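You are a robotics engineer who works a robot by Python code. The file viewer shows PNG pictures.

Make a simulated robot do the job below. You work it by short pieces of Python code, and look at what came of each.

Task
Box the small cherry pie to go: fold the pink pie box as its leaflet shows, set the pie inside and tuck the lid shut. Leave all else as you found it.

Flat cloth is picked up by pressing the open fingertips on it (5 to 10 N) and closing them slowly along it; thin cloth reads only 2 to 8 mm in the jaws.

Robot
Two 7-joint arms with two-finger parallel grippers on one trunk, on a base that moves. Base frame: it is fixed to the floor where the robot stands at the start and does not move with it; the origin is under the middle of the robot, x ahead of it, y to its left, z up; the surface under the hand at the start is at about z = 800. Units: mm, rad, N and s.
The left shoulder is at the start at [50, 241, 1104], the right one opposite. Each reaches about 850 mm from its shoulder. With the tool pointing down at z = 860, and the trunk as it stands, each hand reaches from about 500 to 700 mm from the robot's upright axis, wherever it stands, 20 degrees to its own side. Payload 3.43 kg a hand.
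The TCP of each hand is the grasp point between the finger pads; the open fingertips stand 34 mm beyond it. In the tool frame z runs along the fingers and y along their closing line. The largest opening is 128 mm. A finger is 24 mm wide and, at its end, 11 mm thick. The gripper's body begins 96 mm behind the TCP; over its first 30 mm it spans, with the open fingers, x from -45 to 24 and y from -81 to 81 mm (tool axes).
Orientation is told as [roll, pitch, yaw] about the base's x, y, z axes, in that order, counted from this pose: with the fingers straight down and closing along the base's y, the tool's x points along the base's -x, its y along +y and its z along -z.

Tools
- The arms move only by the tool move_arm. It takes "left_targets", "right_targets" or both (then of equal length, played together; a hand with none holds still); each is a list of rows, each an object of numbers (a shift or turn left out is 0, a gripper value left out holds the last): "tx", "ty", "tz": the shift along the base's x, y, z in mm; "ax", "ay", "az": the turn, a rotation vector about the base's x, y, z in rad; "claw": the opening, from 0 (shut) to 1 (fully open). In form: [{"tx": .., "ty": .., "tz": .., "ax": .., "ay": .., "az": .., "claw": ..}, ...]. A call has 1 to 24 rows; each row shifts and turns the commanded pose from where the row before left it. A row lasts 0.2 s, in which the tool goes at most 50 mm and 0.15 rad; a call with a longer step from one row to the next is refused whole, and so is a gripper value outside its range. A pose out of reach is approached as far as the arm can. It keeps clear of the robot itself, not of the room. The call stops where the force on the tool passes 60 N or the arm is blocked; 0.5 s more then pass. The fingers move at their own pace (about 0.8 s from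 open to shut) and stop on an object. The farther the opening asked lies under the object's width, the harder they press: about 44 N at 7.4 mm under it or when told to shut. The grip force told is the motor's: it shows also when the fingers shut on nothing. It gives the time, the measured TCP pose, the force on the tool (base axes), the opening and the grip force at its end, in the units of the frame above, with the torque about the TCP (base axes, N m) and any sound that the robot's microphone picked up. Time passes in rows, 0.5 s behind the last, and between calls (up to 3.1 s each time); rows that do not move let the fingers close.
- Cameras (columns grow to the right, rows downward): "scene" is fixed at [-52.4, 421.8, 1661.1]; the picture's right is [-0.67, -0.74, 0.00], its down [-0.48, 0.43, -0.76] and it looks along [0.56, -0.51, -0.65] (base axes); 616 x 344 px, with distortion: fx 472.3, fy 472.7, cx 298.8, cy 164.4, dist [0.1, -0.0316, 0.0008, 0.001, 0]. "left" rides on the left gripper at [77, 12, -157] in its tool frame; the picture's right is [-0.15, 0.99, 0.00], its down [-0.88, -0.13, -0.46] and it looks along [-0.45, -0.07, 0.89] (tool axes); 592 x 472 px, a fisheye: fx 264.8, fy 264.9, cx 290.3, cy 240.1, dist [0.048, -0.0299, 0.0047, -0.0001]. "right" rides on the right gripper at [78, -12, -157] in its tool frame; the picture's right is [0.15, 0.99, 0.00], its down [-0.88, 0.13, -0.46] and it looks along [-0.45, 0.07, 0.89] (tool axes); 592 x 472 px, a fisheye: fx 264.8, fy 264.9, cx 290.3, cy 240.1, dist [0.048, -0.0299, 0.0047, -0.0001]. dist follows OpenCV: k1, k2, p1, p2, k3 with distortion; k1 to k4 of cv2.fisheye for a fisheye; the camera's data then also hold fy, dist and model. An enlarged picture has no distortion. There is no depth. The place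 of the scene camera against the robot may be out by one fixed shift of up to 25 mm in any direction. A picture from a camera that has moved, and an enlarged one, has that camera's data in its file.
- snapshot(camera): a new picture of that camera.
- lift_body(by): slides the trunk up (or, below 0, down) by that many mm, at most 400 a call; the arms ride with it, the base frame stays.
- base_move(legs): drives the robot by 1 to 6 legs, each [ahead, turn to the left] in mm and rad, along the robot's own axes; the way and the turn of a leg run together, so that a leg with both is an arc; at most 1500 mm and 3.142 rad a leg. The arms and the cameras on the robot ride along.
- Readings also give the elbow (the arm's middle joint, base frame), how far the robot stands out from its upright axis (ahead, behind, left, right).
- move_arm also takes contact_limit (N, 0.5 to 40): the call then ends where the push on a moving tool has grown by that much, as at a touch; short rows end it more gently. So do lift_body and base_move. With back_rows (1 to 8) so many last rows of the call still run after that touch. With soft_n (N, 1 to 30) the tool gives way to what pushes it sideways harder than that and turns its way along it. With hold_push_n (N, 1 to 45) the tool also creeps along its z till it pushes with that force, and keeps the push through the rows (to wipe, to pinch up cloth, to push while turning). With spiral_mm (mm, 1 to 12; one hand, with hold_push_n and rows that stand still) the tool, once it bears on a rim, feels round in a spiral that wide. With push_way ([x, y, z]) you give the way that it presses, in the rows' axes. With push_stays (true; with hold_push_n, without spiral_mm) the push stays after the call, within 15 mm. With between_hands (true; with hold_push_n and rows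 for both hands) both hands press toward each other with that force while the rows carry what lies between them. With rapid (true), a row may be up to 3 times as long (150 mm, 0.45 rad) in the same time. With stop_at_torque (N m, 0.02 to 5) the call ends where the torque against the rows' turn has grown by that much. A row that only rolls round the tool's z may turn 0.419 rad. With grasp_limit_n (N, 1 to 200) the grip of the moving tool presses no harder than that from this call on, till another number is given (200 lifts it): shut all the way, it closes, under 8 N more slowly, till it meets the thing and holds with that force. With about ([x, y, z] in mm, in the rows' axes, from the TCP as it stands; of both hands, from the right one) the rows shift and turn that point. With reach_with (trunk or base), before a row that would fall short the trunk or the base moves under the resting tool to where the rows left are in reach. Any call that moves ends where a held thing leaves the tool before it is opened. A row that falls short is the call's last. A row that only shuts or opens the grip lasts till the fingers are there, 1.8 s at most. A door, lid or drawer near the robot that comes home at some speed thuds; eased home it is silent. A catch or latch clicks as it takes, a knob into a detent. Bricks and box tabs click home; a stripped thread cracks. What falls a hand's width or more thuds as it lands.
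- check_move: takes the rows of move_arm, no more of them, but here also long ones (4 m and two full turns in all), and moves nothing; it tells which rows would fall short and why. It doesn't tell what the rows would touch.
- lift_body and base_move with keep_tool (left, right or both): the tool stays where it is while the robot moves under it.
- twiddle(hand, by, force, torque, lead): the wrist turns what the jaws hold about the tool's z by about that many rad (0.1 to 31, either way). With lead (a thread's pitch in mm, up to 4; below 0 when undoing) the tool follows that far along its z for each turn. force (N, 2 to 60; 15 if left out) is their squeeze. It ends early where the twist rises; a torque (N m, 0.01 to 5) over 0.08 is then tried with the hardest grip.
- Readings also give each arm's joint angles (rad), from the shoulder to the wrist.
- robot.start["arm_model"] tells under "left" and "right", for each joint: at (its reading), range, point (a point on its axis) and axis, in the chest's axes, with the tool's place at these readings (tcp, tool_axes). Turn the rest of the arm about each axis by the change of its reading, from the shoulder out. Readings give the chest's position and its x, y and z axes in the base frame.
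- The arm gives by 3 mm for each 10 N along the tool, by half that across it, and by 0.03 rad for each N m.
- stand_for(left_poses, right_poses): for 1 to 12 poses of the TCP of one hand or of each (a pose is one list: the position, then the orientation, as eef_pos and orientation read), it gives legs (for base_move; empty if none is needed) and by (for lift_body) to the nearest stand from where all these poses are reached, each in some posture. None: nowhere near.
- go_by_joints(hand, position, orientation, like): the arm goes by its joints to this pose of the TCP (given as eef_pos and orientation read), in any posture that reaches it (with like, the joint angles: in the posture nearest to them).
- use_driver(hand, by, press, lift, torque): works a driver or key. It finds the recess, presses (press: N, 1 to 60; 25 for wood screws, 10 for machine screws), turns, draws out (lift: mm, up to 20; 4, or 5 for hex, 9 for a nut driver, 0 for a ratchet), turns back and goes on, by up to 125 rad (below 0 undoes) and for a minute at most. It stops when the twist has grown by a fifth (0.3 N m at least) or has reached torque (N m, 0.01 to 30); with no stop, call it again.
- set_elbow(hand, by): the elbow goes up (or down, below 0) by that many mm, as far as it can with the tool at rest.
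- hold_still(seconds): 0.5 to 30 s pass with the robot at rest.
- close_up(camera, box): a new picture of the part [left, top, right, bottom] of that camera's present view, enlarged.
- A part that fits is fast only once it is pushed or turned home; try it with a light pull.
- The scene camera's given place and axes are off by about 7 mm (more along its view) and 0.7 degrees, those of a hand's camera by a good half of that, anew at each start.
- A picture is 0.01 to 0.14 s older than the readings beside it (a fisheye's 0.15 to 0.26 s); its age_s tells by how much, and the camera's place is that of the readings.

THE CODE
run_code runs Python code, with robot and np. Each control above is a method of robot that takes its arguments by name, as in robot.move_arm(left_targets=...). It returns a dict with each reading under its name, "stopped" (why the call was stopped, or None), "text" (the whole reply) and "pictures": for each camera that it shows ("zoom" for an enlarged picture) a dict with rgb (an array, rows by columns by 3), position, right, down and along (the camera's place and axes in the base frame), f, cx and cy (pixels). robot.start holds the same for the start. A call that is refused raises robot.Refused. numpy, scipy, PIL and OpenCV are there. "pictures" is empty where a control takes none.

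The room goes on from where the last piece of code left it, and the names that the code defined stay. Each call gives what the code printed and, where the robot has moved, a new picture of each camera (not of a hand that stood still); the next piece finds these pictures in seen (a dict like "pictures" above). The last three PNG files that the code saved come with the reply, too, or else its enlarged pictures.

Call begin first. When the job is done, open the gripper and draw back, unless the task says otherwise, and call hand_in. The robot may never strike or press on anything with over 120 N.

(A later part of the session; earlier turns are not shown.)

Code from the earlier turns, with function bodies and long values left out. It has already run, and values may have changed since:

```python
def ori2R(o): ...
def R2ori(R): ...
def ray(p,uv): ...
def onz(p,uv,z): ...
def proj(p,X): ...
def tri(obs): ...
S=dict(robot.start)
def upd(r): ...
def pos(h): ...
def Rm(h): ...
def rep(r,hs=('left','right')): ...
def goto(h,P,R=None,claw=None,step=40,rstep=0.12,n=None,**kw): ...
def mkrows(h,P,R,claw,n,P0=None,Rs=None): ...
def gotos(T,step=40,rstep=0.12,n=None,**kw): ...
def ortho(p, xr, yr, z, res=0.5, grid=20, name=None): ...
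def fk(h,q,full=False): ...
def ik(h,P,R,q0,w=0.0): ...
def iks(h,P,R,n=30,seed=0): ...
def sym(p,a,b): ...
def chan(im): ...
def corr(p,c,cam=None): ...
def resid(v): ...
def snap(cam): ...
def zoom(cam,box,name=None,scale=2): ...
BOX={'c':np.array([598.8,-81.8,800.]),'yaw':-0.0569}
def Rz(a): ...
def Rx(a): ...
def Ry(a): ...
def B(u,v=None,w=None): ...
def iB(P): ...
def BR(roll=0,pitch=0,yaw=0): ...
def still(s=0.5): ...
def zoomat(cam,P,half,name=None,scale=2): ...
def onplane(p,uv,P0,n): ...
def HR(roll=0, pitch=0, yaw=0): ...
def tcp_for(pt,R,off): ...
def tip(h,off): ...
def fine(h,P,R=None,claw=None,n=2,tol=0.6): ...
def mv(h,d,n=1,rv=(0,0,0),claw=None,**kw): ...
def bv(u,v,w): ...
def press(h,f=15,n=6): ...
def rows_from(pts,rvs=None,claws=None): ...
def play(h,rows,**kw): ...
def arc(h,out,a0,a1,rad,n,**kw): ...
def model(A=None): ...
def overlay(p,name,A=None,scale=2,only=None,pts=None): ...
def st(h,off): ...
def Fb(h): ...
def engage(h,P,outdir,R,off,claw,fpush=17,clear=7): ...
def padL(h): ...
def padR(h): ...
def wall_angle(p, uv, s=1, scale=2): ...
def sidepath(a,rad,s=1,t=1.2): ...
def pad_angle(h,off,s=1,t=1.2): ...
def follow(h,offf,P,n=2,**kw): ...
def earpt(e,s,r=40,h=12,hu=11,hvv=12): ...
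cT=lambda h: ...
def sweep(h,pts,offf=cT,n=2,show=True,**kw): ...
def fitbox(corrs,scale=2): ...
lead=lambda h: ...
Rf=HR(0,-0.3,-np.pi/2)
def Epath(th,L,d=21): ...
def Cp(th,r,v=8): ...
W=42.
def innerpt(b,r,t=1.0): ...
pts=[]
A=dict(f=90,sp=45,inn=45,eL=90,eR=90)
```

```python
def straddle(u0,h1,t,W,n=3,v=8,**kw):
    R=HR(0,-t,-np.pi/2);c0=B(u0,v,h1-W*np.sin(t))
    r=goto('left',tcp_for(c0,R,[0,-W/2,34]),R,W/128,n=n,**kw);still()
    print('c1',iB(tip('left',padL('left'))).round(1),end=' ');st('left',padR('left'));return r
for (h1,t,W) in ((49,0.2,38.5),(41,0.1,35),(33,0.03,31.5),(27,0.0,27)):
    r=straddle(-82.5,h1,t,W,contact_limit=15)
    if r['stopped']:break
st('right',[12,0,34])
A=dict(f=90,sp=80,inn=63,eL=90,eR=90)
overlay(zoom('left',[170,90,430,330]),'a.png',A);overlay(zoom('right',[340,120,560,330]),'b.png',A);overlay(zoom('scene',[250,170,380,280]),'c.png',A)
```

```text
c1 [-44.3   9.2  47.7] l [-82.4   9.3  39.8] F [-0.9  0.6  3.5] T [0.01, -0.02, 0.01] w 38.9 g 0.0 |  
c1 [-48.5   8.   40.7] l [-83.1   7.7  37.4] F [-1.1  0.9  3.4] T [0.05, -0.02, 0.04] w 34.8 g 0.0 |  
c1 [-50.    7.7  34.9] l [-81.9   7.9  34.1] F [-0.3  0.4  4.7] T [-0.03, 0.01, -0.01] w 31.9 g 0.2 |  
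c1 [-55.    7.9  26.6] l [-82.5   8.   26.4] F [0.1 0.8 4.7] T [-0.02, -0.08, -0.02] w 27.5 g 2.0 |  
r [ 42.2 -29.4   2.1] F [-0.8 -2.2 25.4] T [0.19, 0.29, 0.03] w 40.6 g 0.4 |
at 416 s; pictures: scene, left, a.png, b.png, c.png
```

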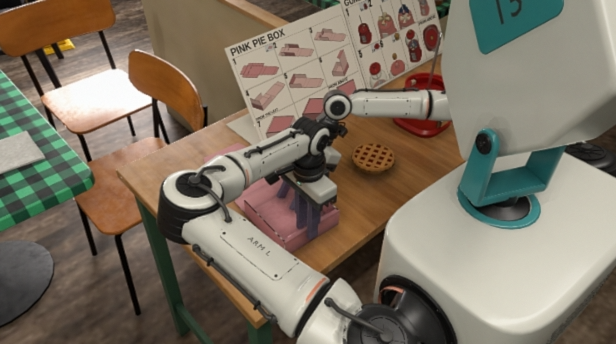

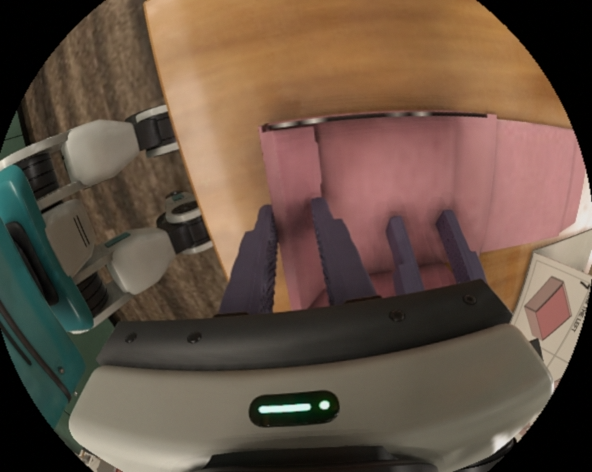

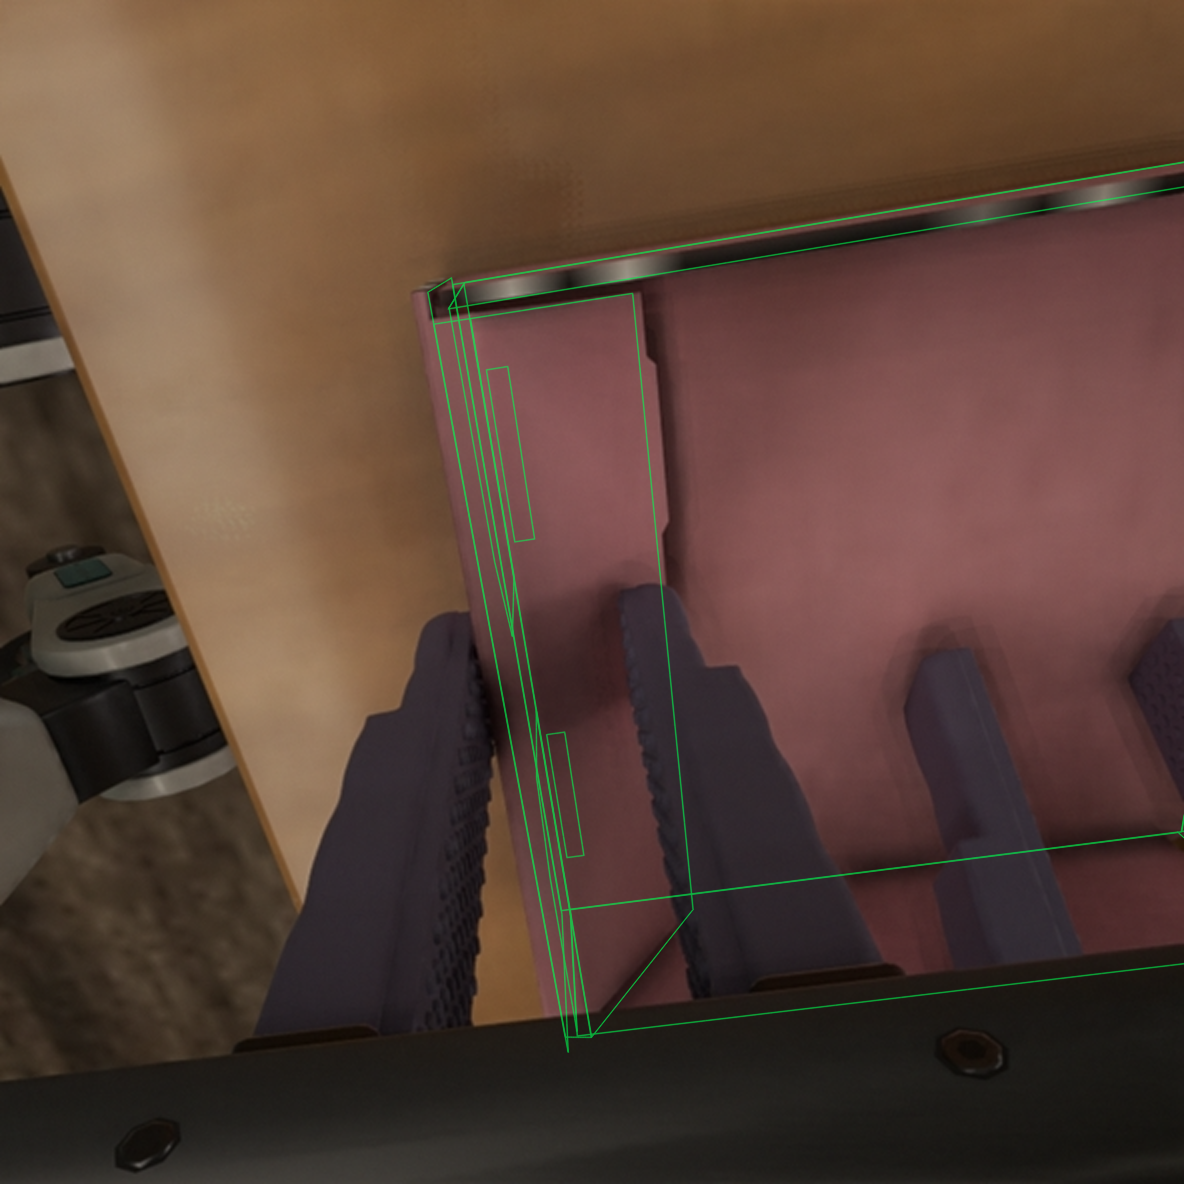

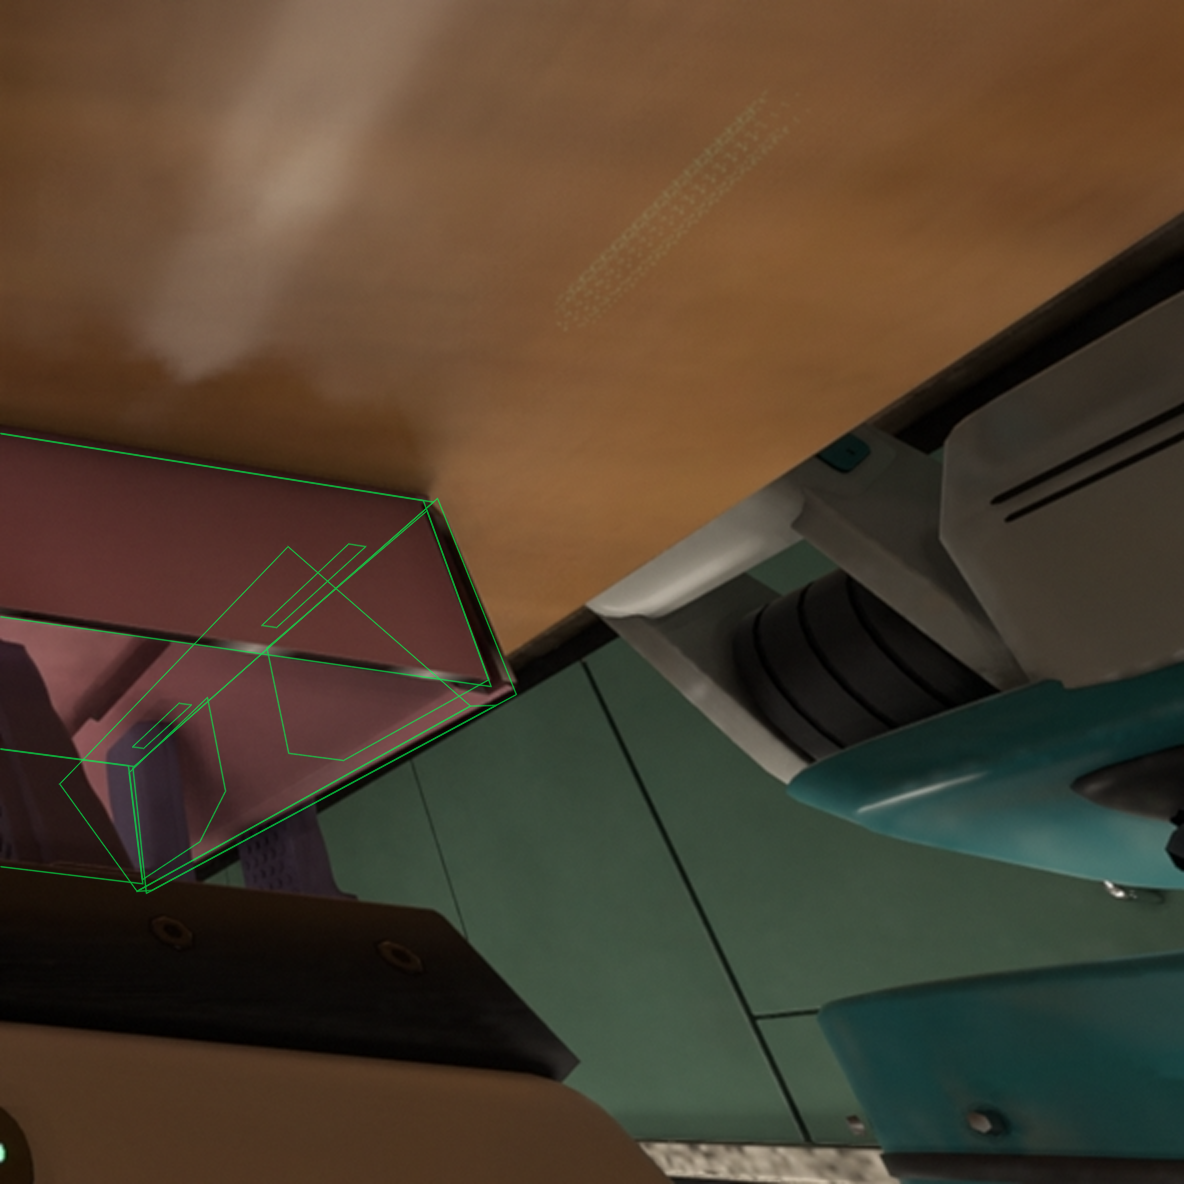

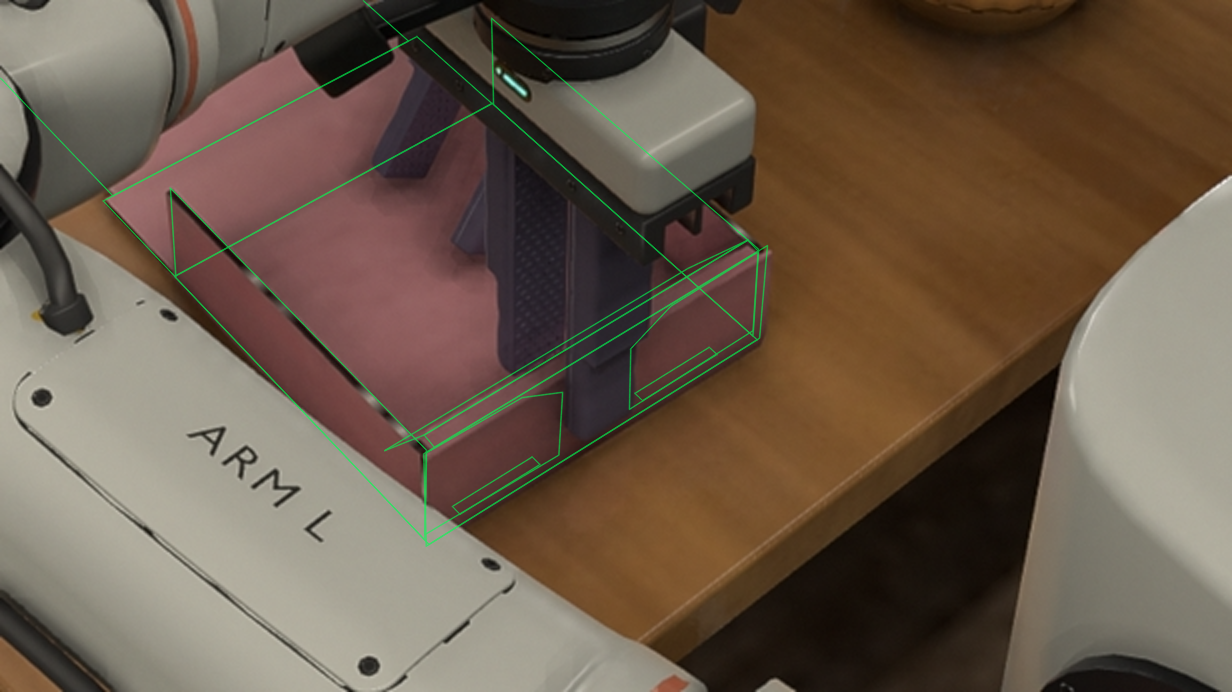

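```python
def extra(r):
    known=('t:','left_','right_','trunk travel','robot x','stands out','chest','at ','left joints allow','right joints allow')
    return [l for l in r['text'].split('\n') if l.strip() and not l.startswith(known)]
_upd=upd
def upd(r):
    _upd(r)
    e=[l for l in extra(r) if not l.startswith('stopped in row')]
    if e: print('   >>',e)
    return r
for (h1,t,W) in ((22,0,22.5),(18,0,18),(16,0,14),(15,0,10.5)):
    r=straddle(-81.5,h1,t,W,contact_limit=15)
    if r['stopped']:break
st('right',[12,0,34])
A=dict(f=90,sp=90,inn=88,eL=90,eR=90)
overlay(zoom('left',[170,90,430,330]),'a.png',A);zoom('left',[240,110,330,200],'b.png');zoom('right',[340,170,480,310],'c.png')
```

```text
c1 [-55.8   6.   25. ] l [-82.1   6.1  25. ] F [1.9 0.7 2.8] T [0.03, -0.14, -0.01] w 26.3 g 0.8 |  
r [ 42.2 -29.4   2.1] F [-0.4 -2.3 24.9] T [0.13, 0.32, 0.03] w 40.6 g 0.7 |
at 417 s; pictures: scene, a.png, b.png, c.png
```

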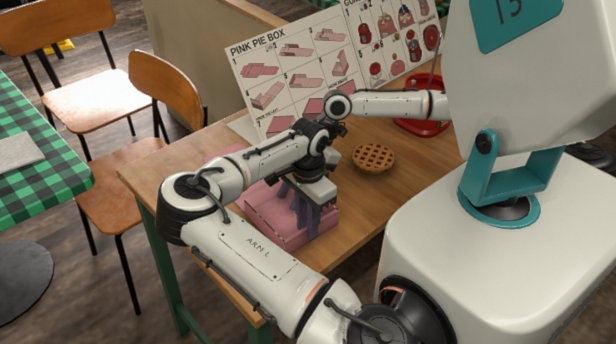

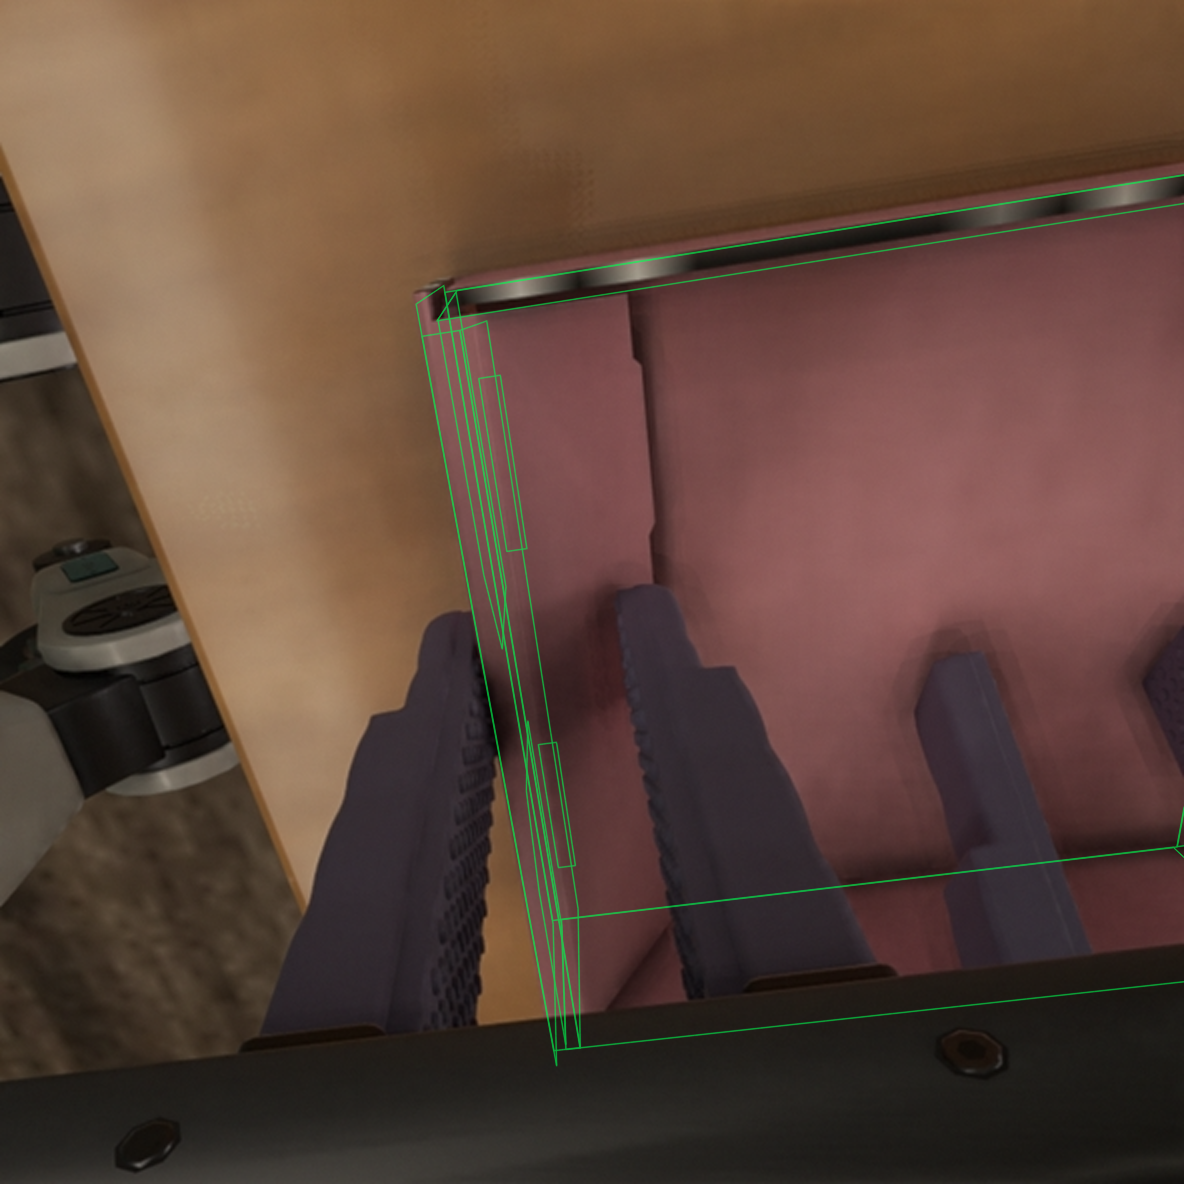

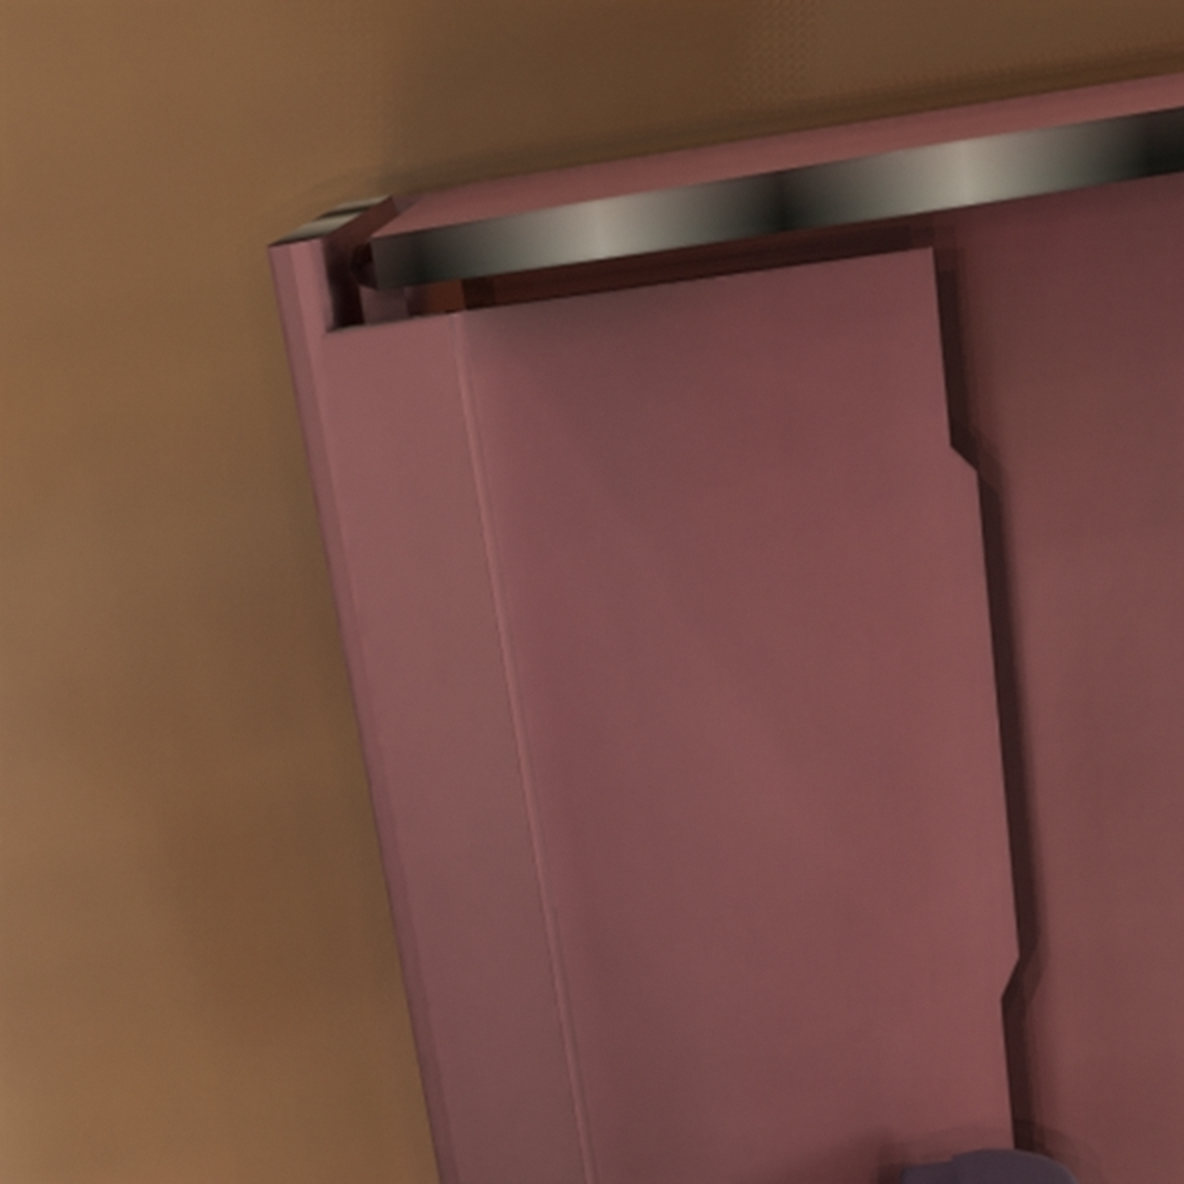

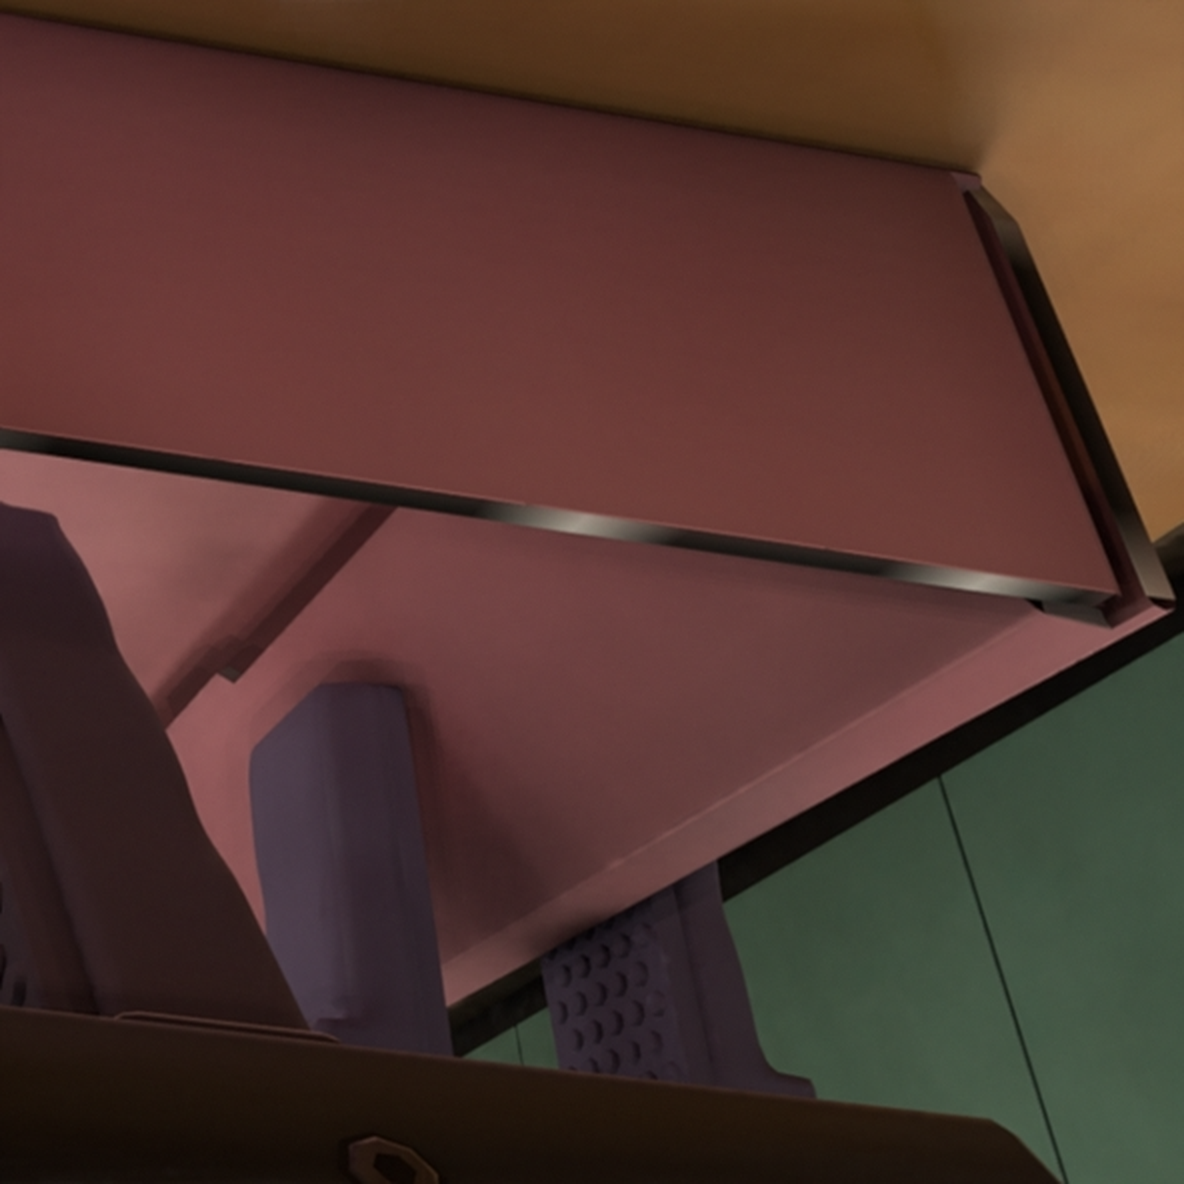

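```python
print(r['stopped']);print(r['text'])
```

```text
stopped in row 3 (left hand): the held thing left the tool; the commanded pose is now the measured one
t: 416.8
left_eef_pos: [446.2, -60.0, 857.3]
left_orientation: [-0.005, 0.004, -1.638]
left_ft_force: [-0.1, -0.8, -1.3]
left_ft_torque: [-0.07, -0.02, -0.04]
left_gripper_width: 21.9
left_grasp_force: 3.3
left_joint angles: [1.747, 0.283, -1.812, 1.703, 1.724, -1.365, -0.208]
left_elbow: [390.6, 230.6, 1147.8]
right_eef_pos: [556.6, -112.5, 837.2]
right_orientation: [-0.005, -0.571, 1.506]
right_ft_force: [-1.1, -1.5, 25.4]
right_still pressing with: 25
right_ft_torque: [0.18, 0.32, 0.01]
right_gripper_width: 40.6
right_grasp_force: 0.2
right_joint angles: [1.325, 0.49, -1.408, 1.395, 1.726, -1.136, -0.749]
right_elbow: [332.2, -449.0, 1037.9]
left joints allow a turn about the tool's z of: [2.793, -3.665]
trunk travel left (down, up): [-275.0, 126.0]
robot x, y, heading: [22.8, -64.9, -0.047]
stands out: [596.0, 280.0, 368.0, 437.0]
chest position: [24.6, -64.5, 1103.5]
chest axes: [[0.9989, -0.0474, 0.0023], [0.0474, 0.9989, 0.0001], [-0.0023, 0.0, 1.0]]
stopped in row 3 (left hand): the held thing left the tool; the commanded pose is now the measured one
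at 417 s; pictures: none, as the robot has not moved
```

```python
for (h1,t,W) in ((21,0,22.5),(17,0,18),(15,0,14),(14,0,10.5)):
    for k in range(3):
        r=straddle(-81.5,h1,t,W)
        if r['stopped']: print(r['stopped'][:70])
        else: break
    if np.abs(Fb('left')).max()>15:break
st('right',[12,0,34])
overlay(zoom('left',[170,90,430,330]),'a.png',A);zoom('left',[240,110,330,200],'b.png');zoom('right',[340,170,480,310],'c.png')
```

```text
c1 [-60.    9.2  21.3] l [-82.6   9.3  21.3] F [-0.7 -0.5  1.9] T [-0.02, -0.08, 0.0] w 22.6 g 1.0 |  
c1 [-62.1   9.9  18.3] l [-82.1   9.9  18.1] F [-1.   2.8  9.4] T [-0.05, -0.22, -0.11] w 20.0 g 10.5 |  
c1 [-62.9   8.5  19.9] l [-81.2   8.5  19.7] F [ 0.9  7.3 17.3] T [0.06, -0.48, -0.13] w 18.3 g 27.1 |  
r [ 42.3 -29.4   2.1] F [ 1.3 -1.5 24.6] T [0.16, 0.31, 0.01] w 40.6 g 0.0 |
at 422 s; pictures: scene, left, a.png, b.png, c.png
```

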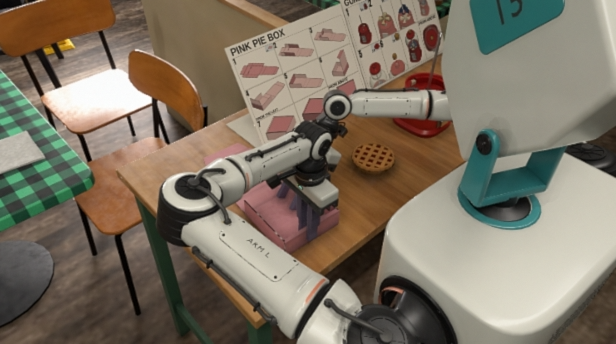

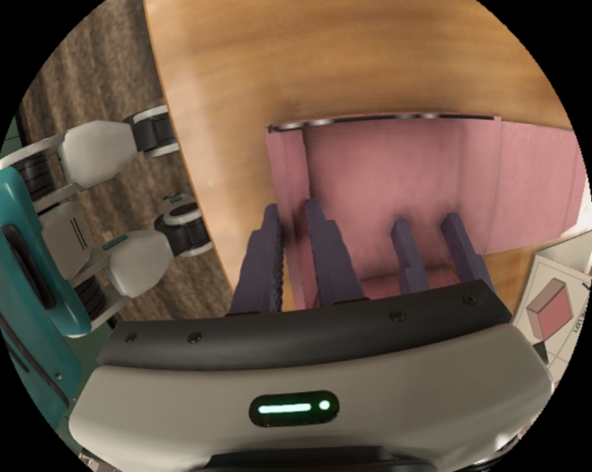

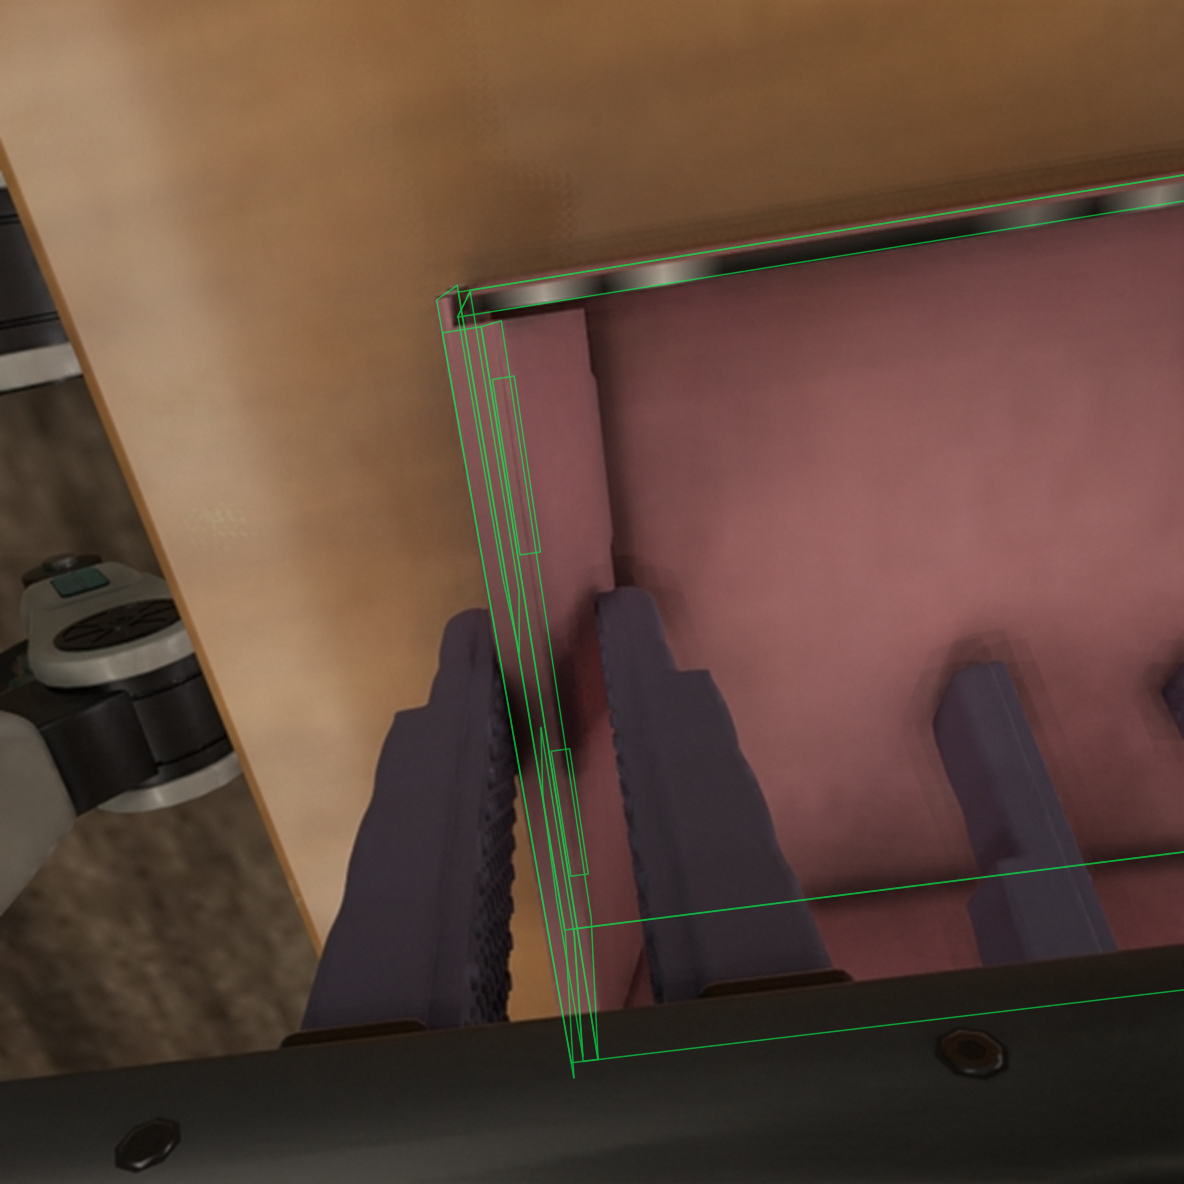

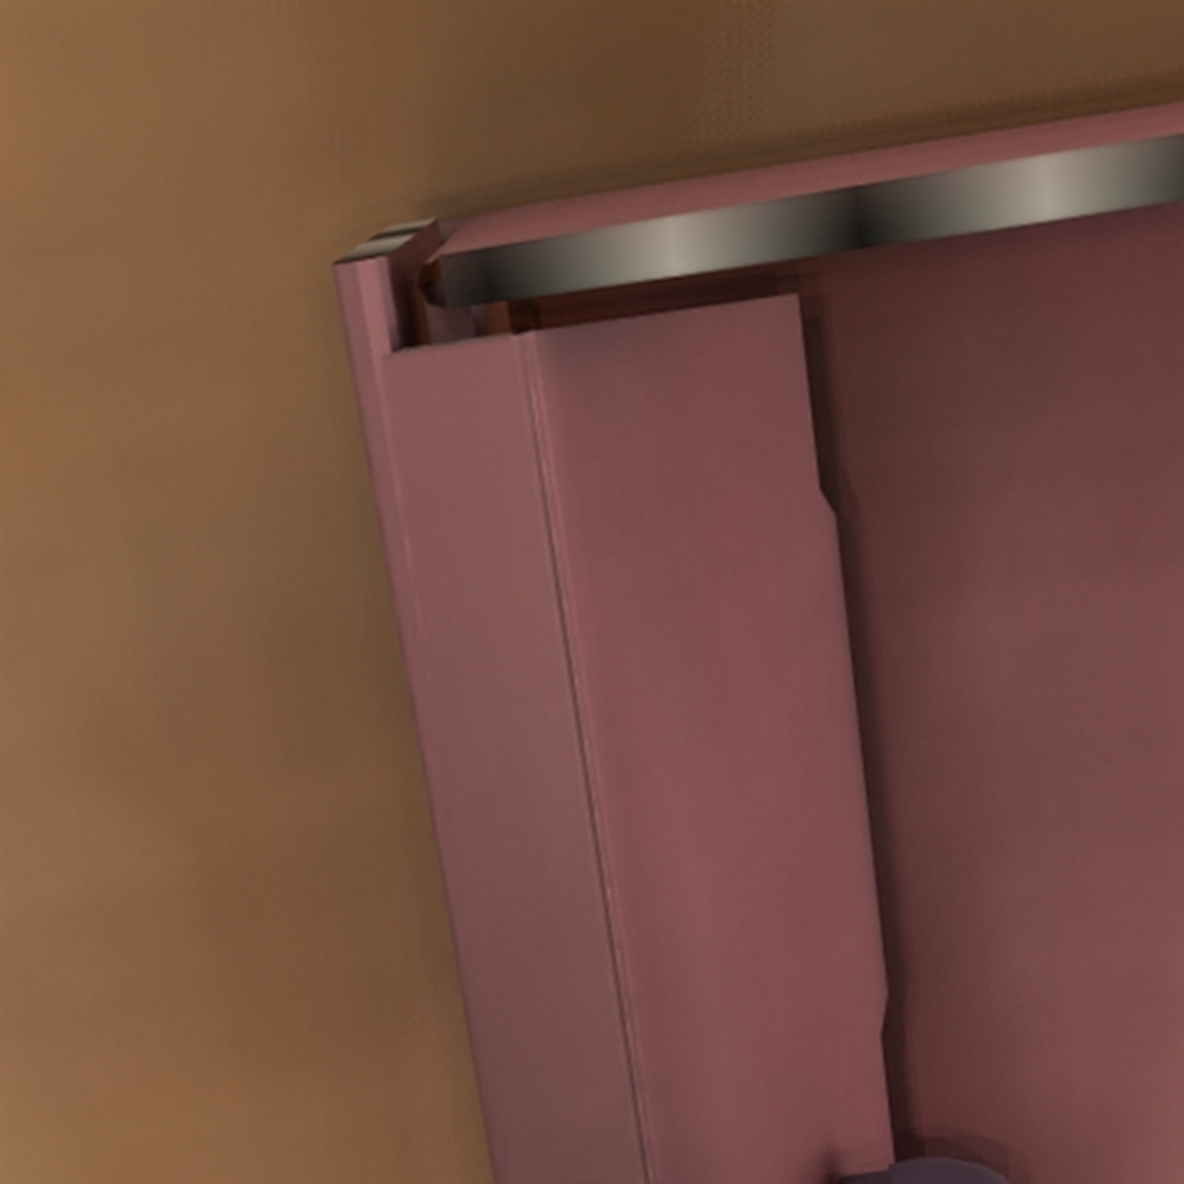

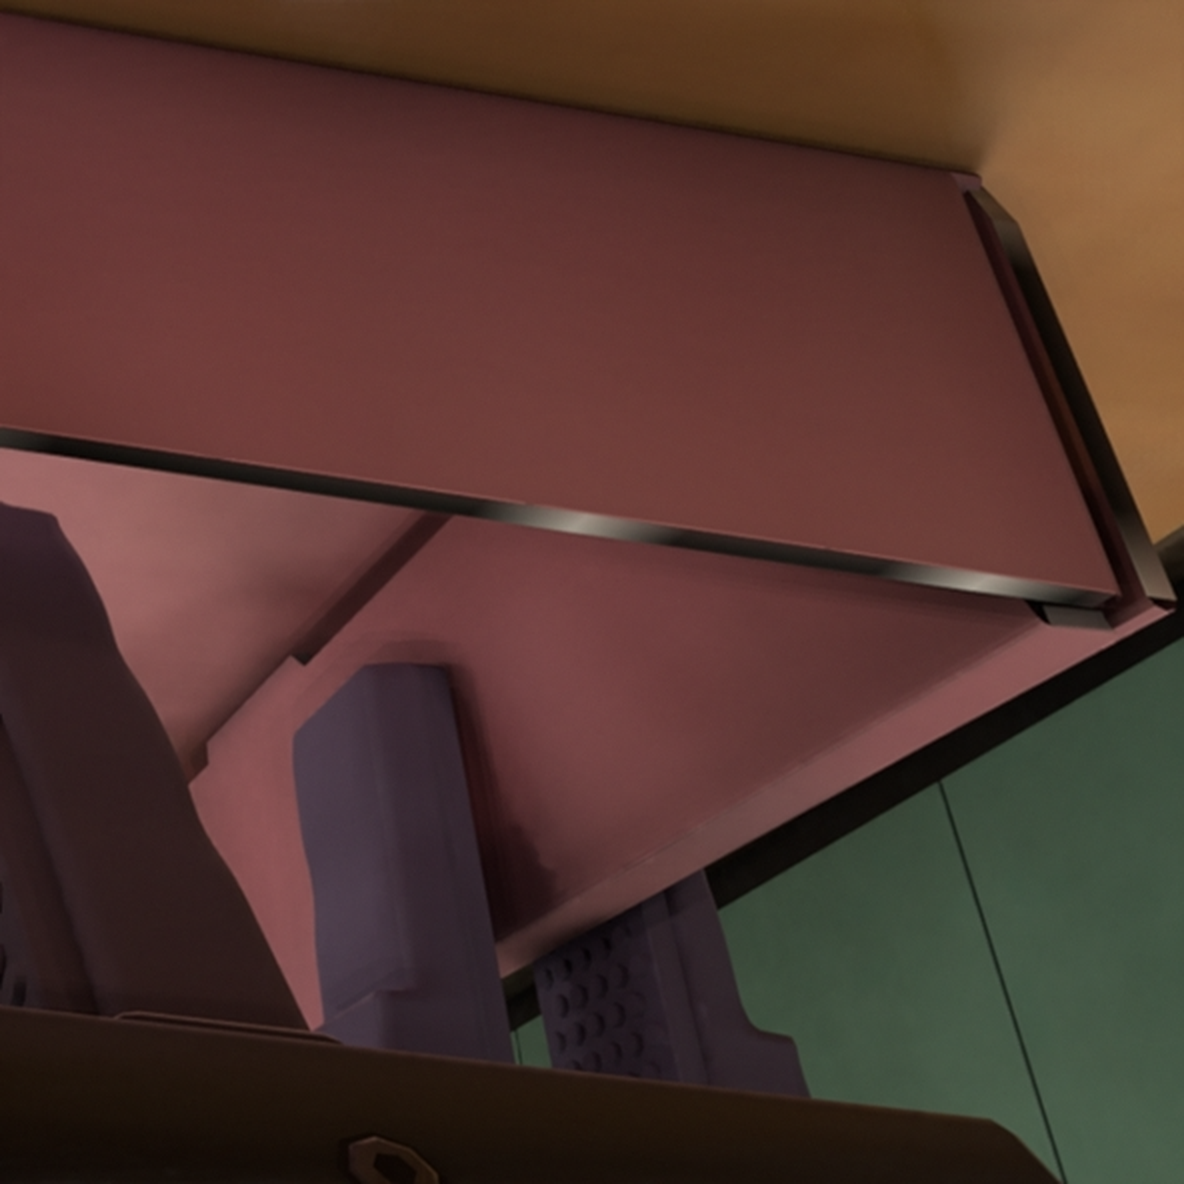

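```python
for i in range(5):
    F=Fb('left')
    if F[2]<-1.5: break
    r=mv('left',bv(0,np.clip(F[1]/4,-1,1),2.0),2)
    if r['stopped']:print(r['stopped'])
    still();print('c1',iB(tip('left',padL('left'))).round(1),end=' ');st('left',padR('left'))
zoom('left',[240,110,330,200],'b.png');zoom('right',[340,170,480,310],'c.png')
```

```text
c1 [-63.    8.4  19.9] l [-81.1   8.4  19.7] F [ 0.4  4.7 12.1] T [0.07, -0.55, -0.12] w 18.1 g 26.4 |  
c1 [-63.2   8.3  19.9] l [-81.1   8.4  19.7] F [0.2 2.3 8.3] T [0.1, -0.59, -0.06] w 17.9 g 26.1 |  
c1 [-63.3   8.3  19.9] l [-81.1   8.4  19.7] F [ 1.5 -0.5  4.4] T [0.12, -0.65, -0.1] w 17.8 g 25.5 |  
c1 [-63.3   8.3  19.9] l [-81.2   8.4  19.7] F [ 2.1 -0.6 -0.9] T [0.13, -0.66, -0.08] w 17.9 g 25.2 |  
c1 [-66.    8.6  21.3] l [-82.4   8.6  21.3] F [ 3.5 -0.8 -3.7] T [0.04, -0.53, -0.18] w 16.4 g 17.0 |
at 427 s; pictures: scene, b.png, c.png
```

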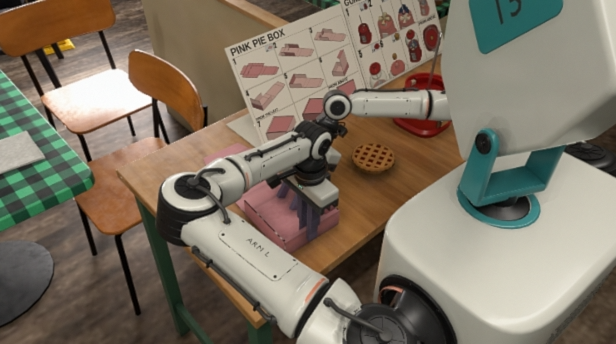

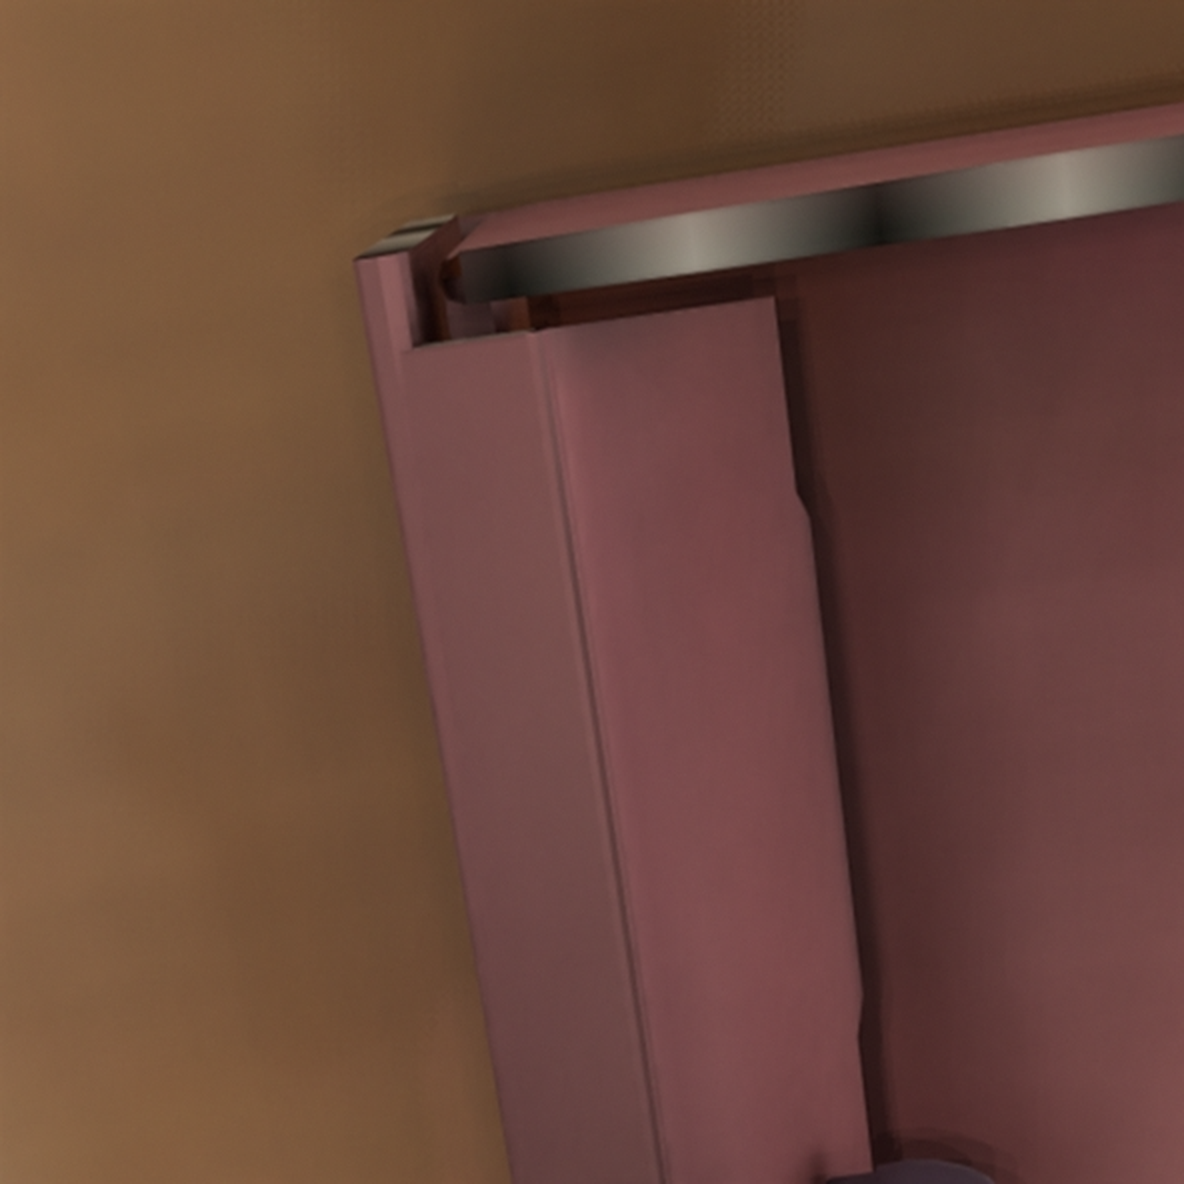

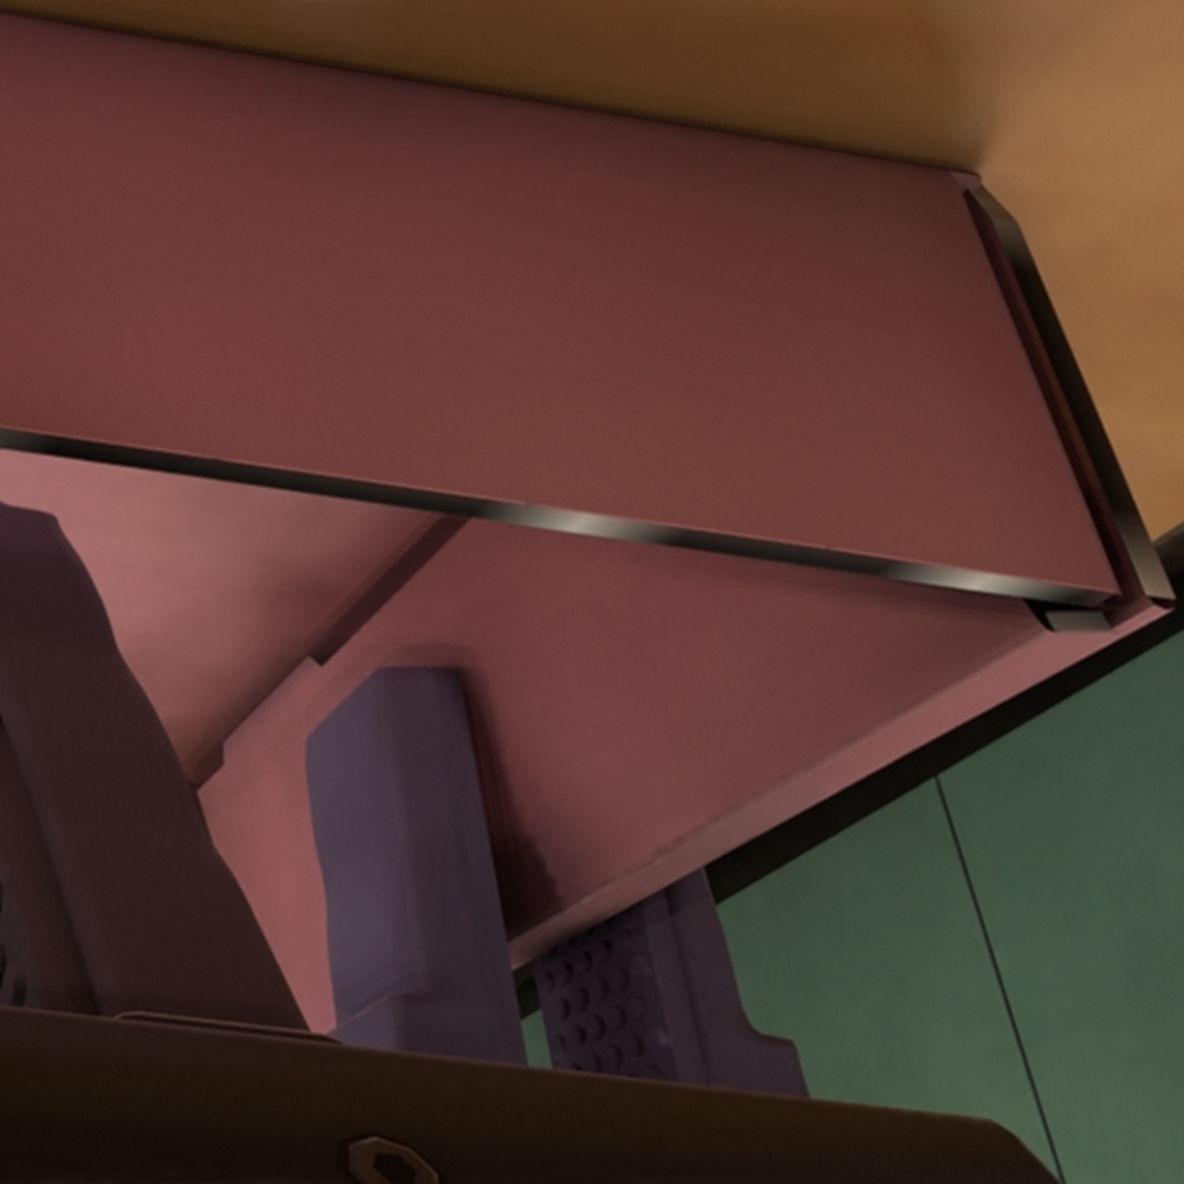

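```python
for W,du in ((10.5,0),(6.5,-1.5),(3,-1)):
    r=mv('left',bv(du,0,0),4,claw=W/128)
    if r['stopped']:print(r['stopped'])
    still();print('c1',iB(tip('left',padL('left'))).round(1),end=' ');st('left',padR('left'))
    if S['left_gripper_width']<9.5:break
zoom('left',[240,110,330,200],'b.png');zoom('right',[340,170,480,310],'c.png')
```

```text
c1 [-68.5   9.4  22.6] l [-81.8   9.4  22.6] F [-0.   0.1 -2.3] T [0.13, -0.32, -0.16] w 13.3 g 16.4 |  
c1 [-73.5   9.   21.7] l [-81.9   9.1  21.8] F [-1.4 -0.8  0.1] T [0.22, -0.08, -0.27] w 8.4 g 32.9 |
at 431 s; pictures: scene, left, b.png, c.png
```

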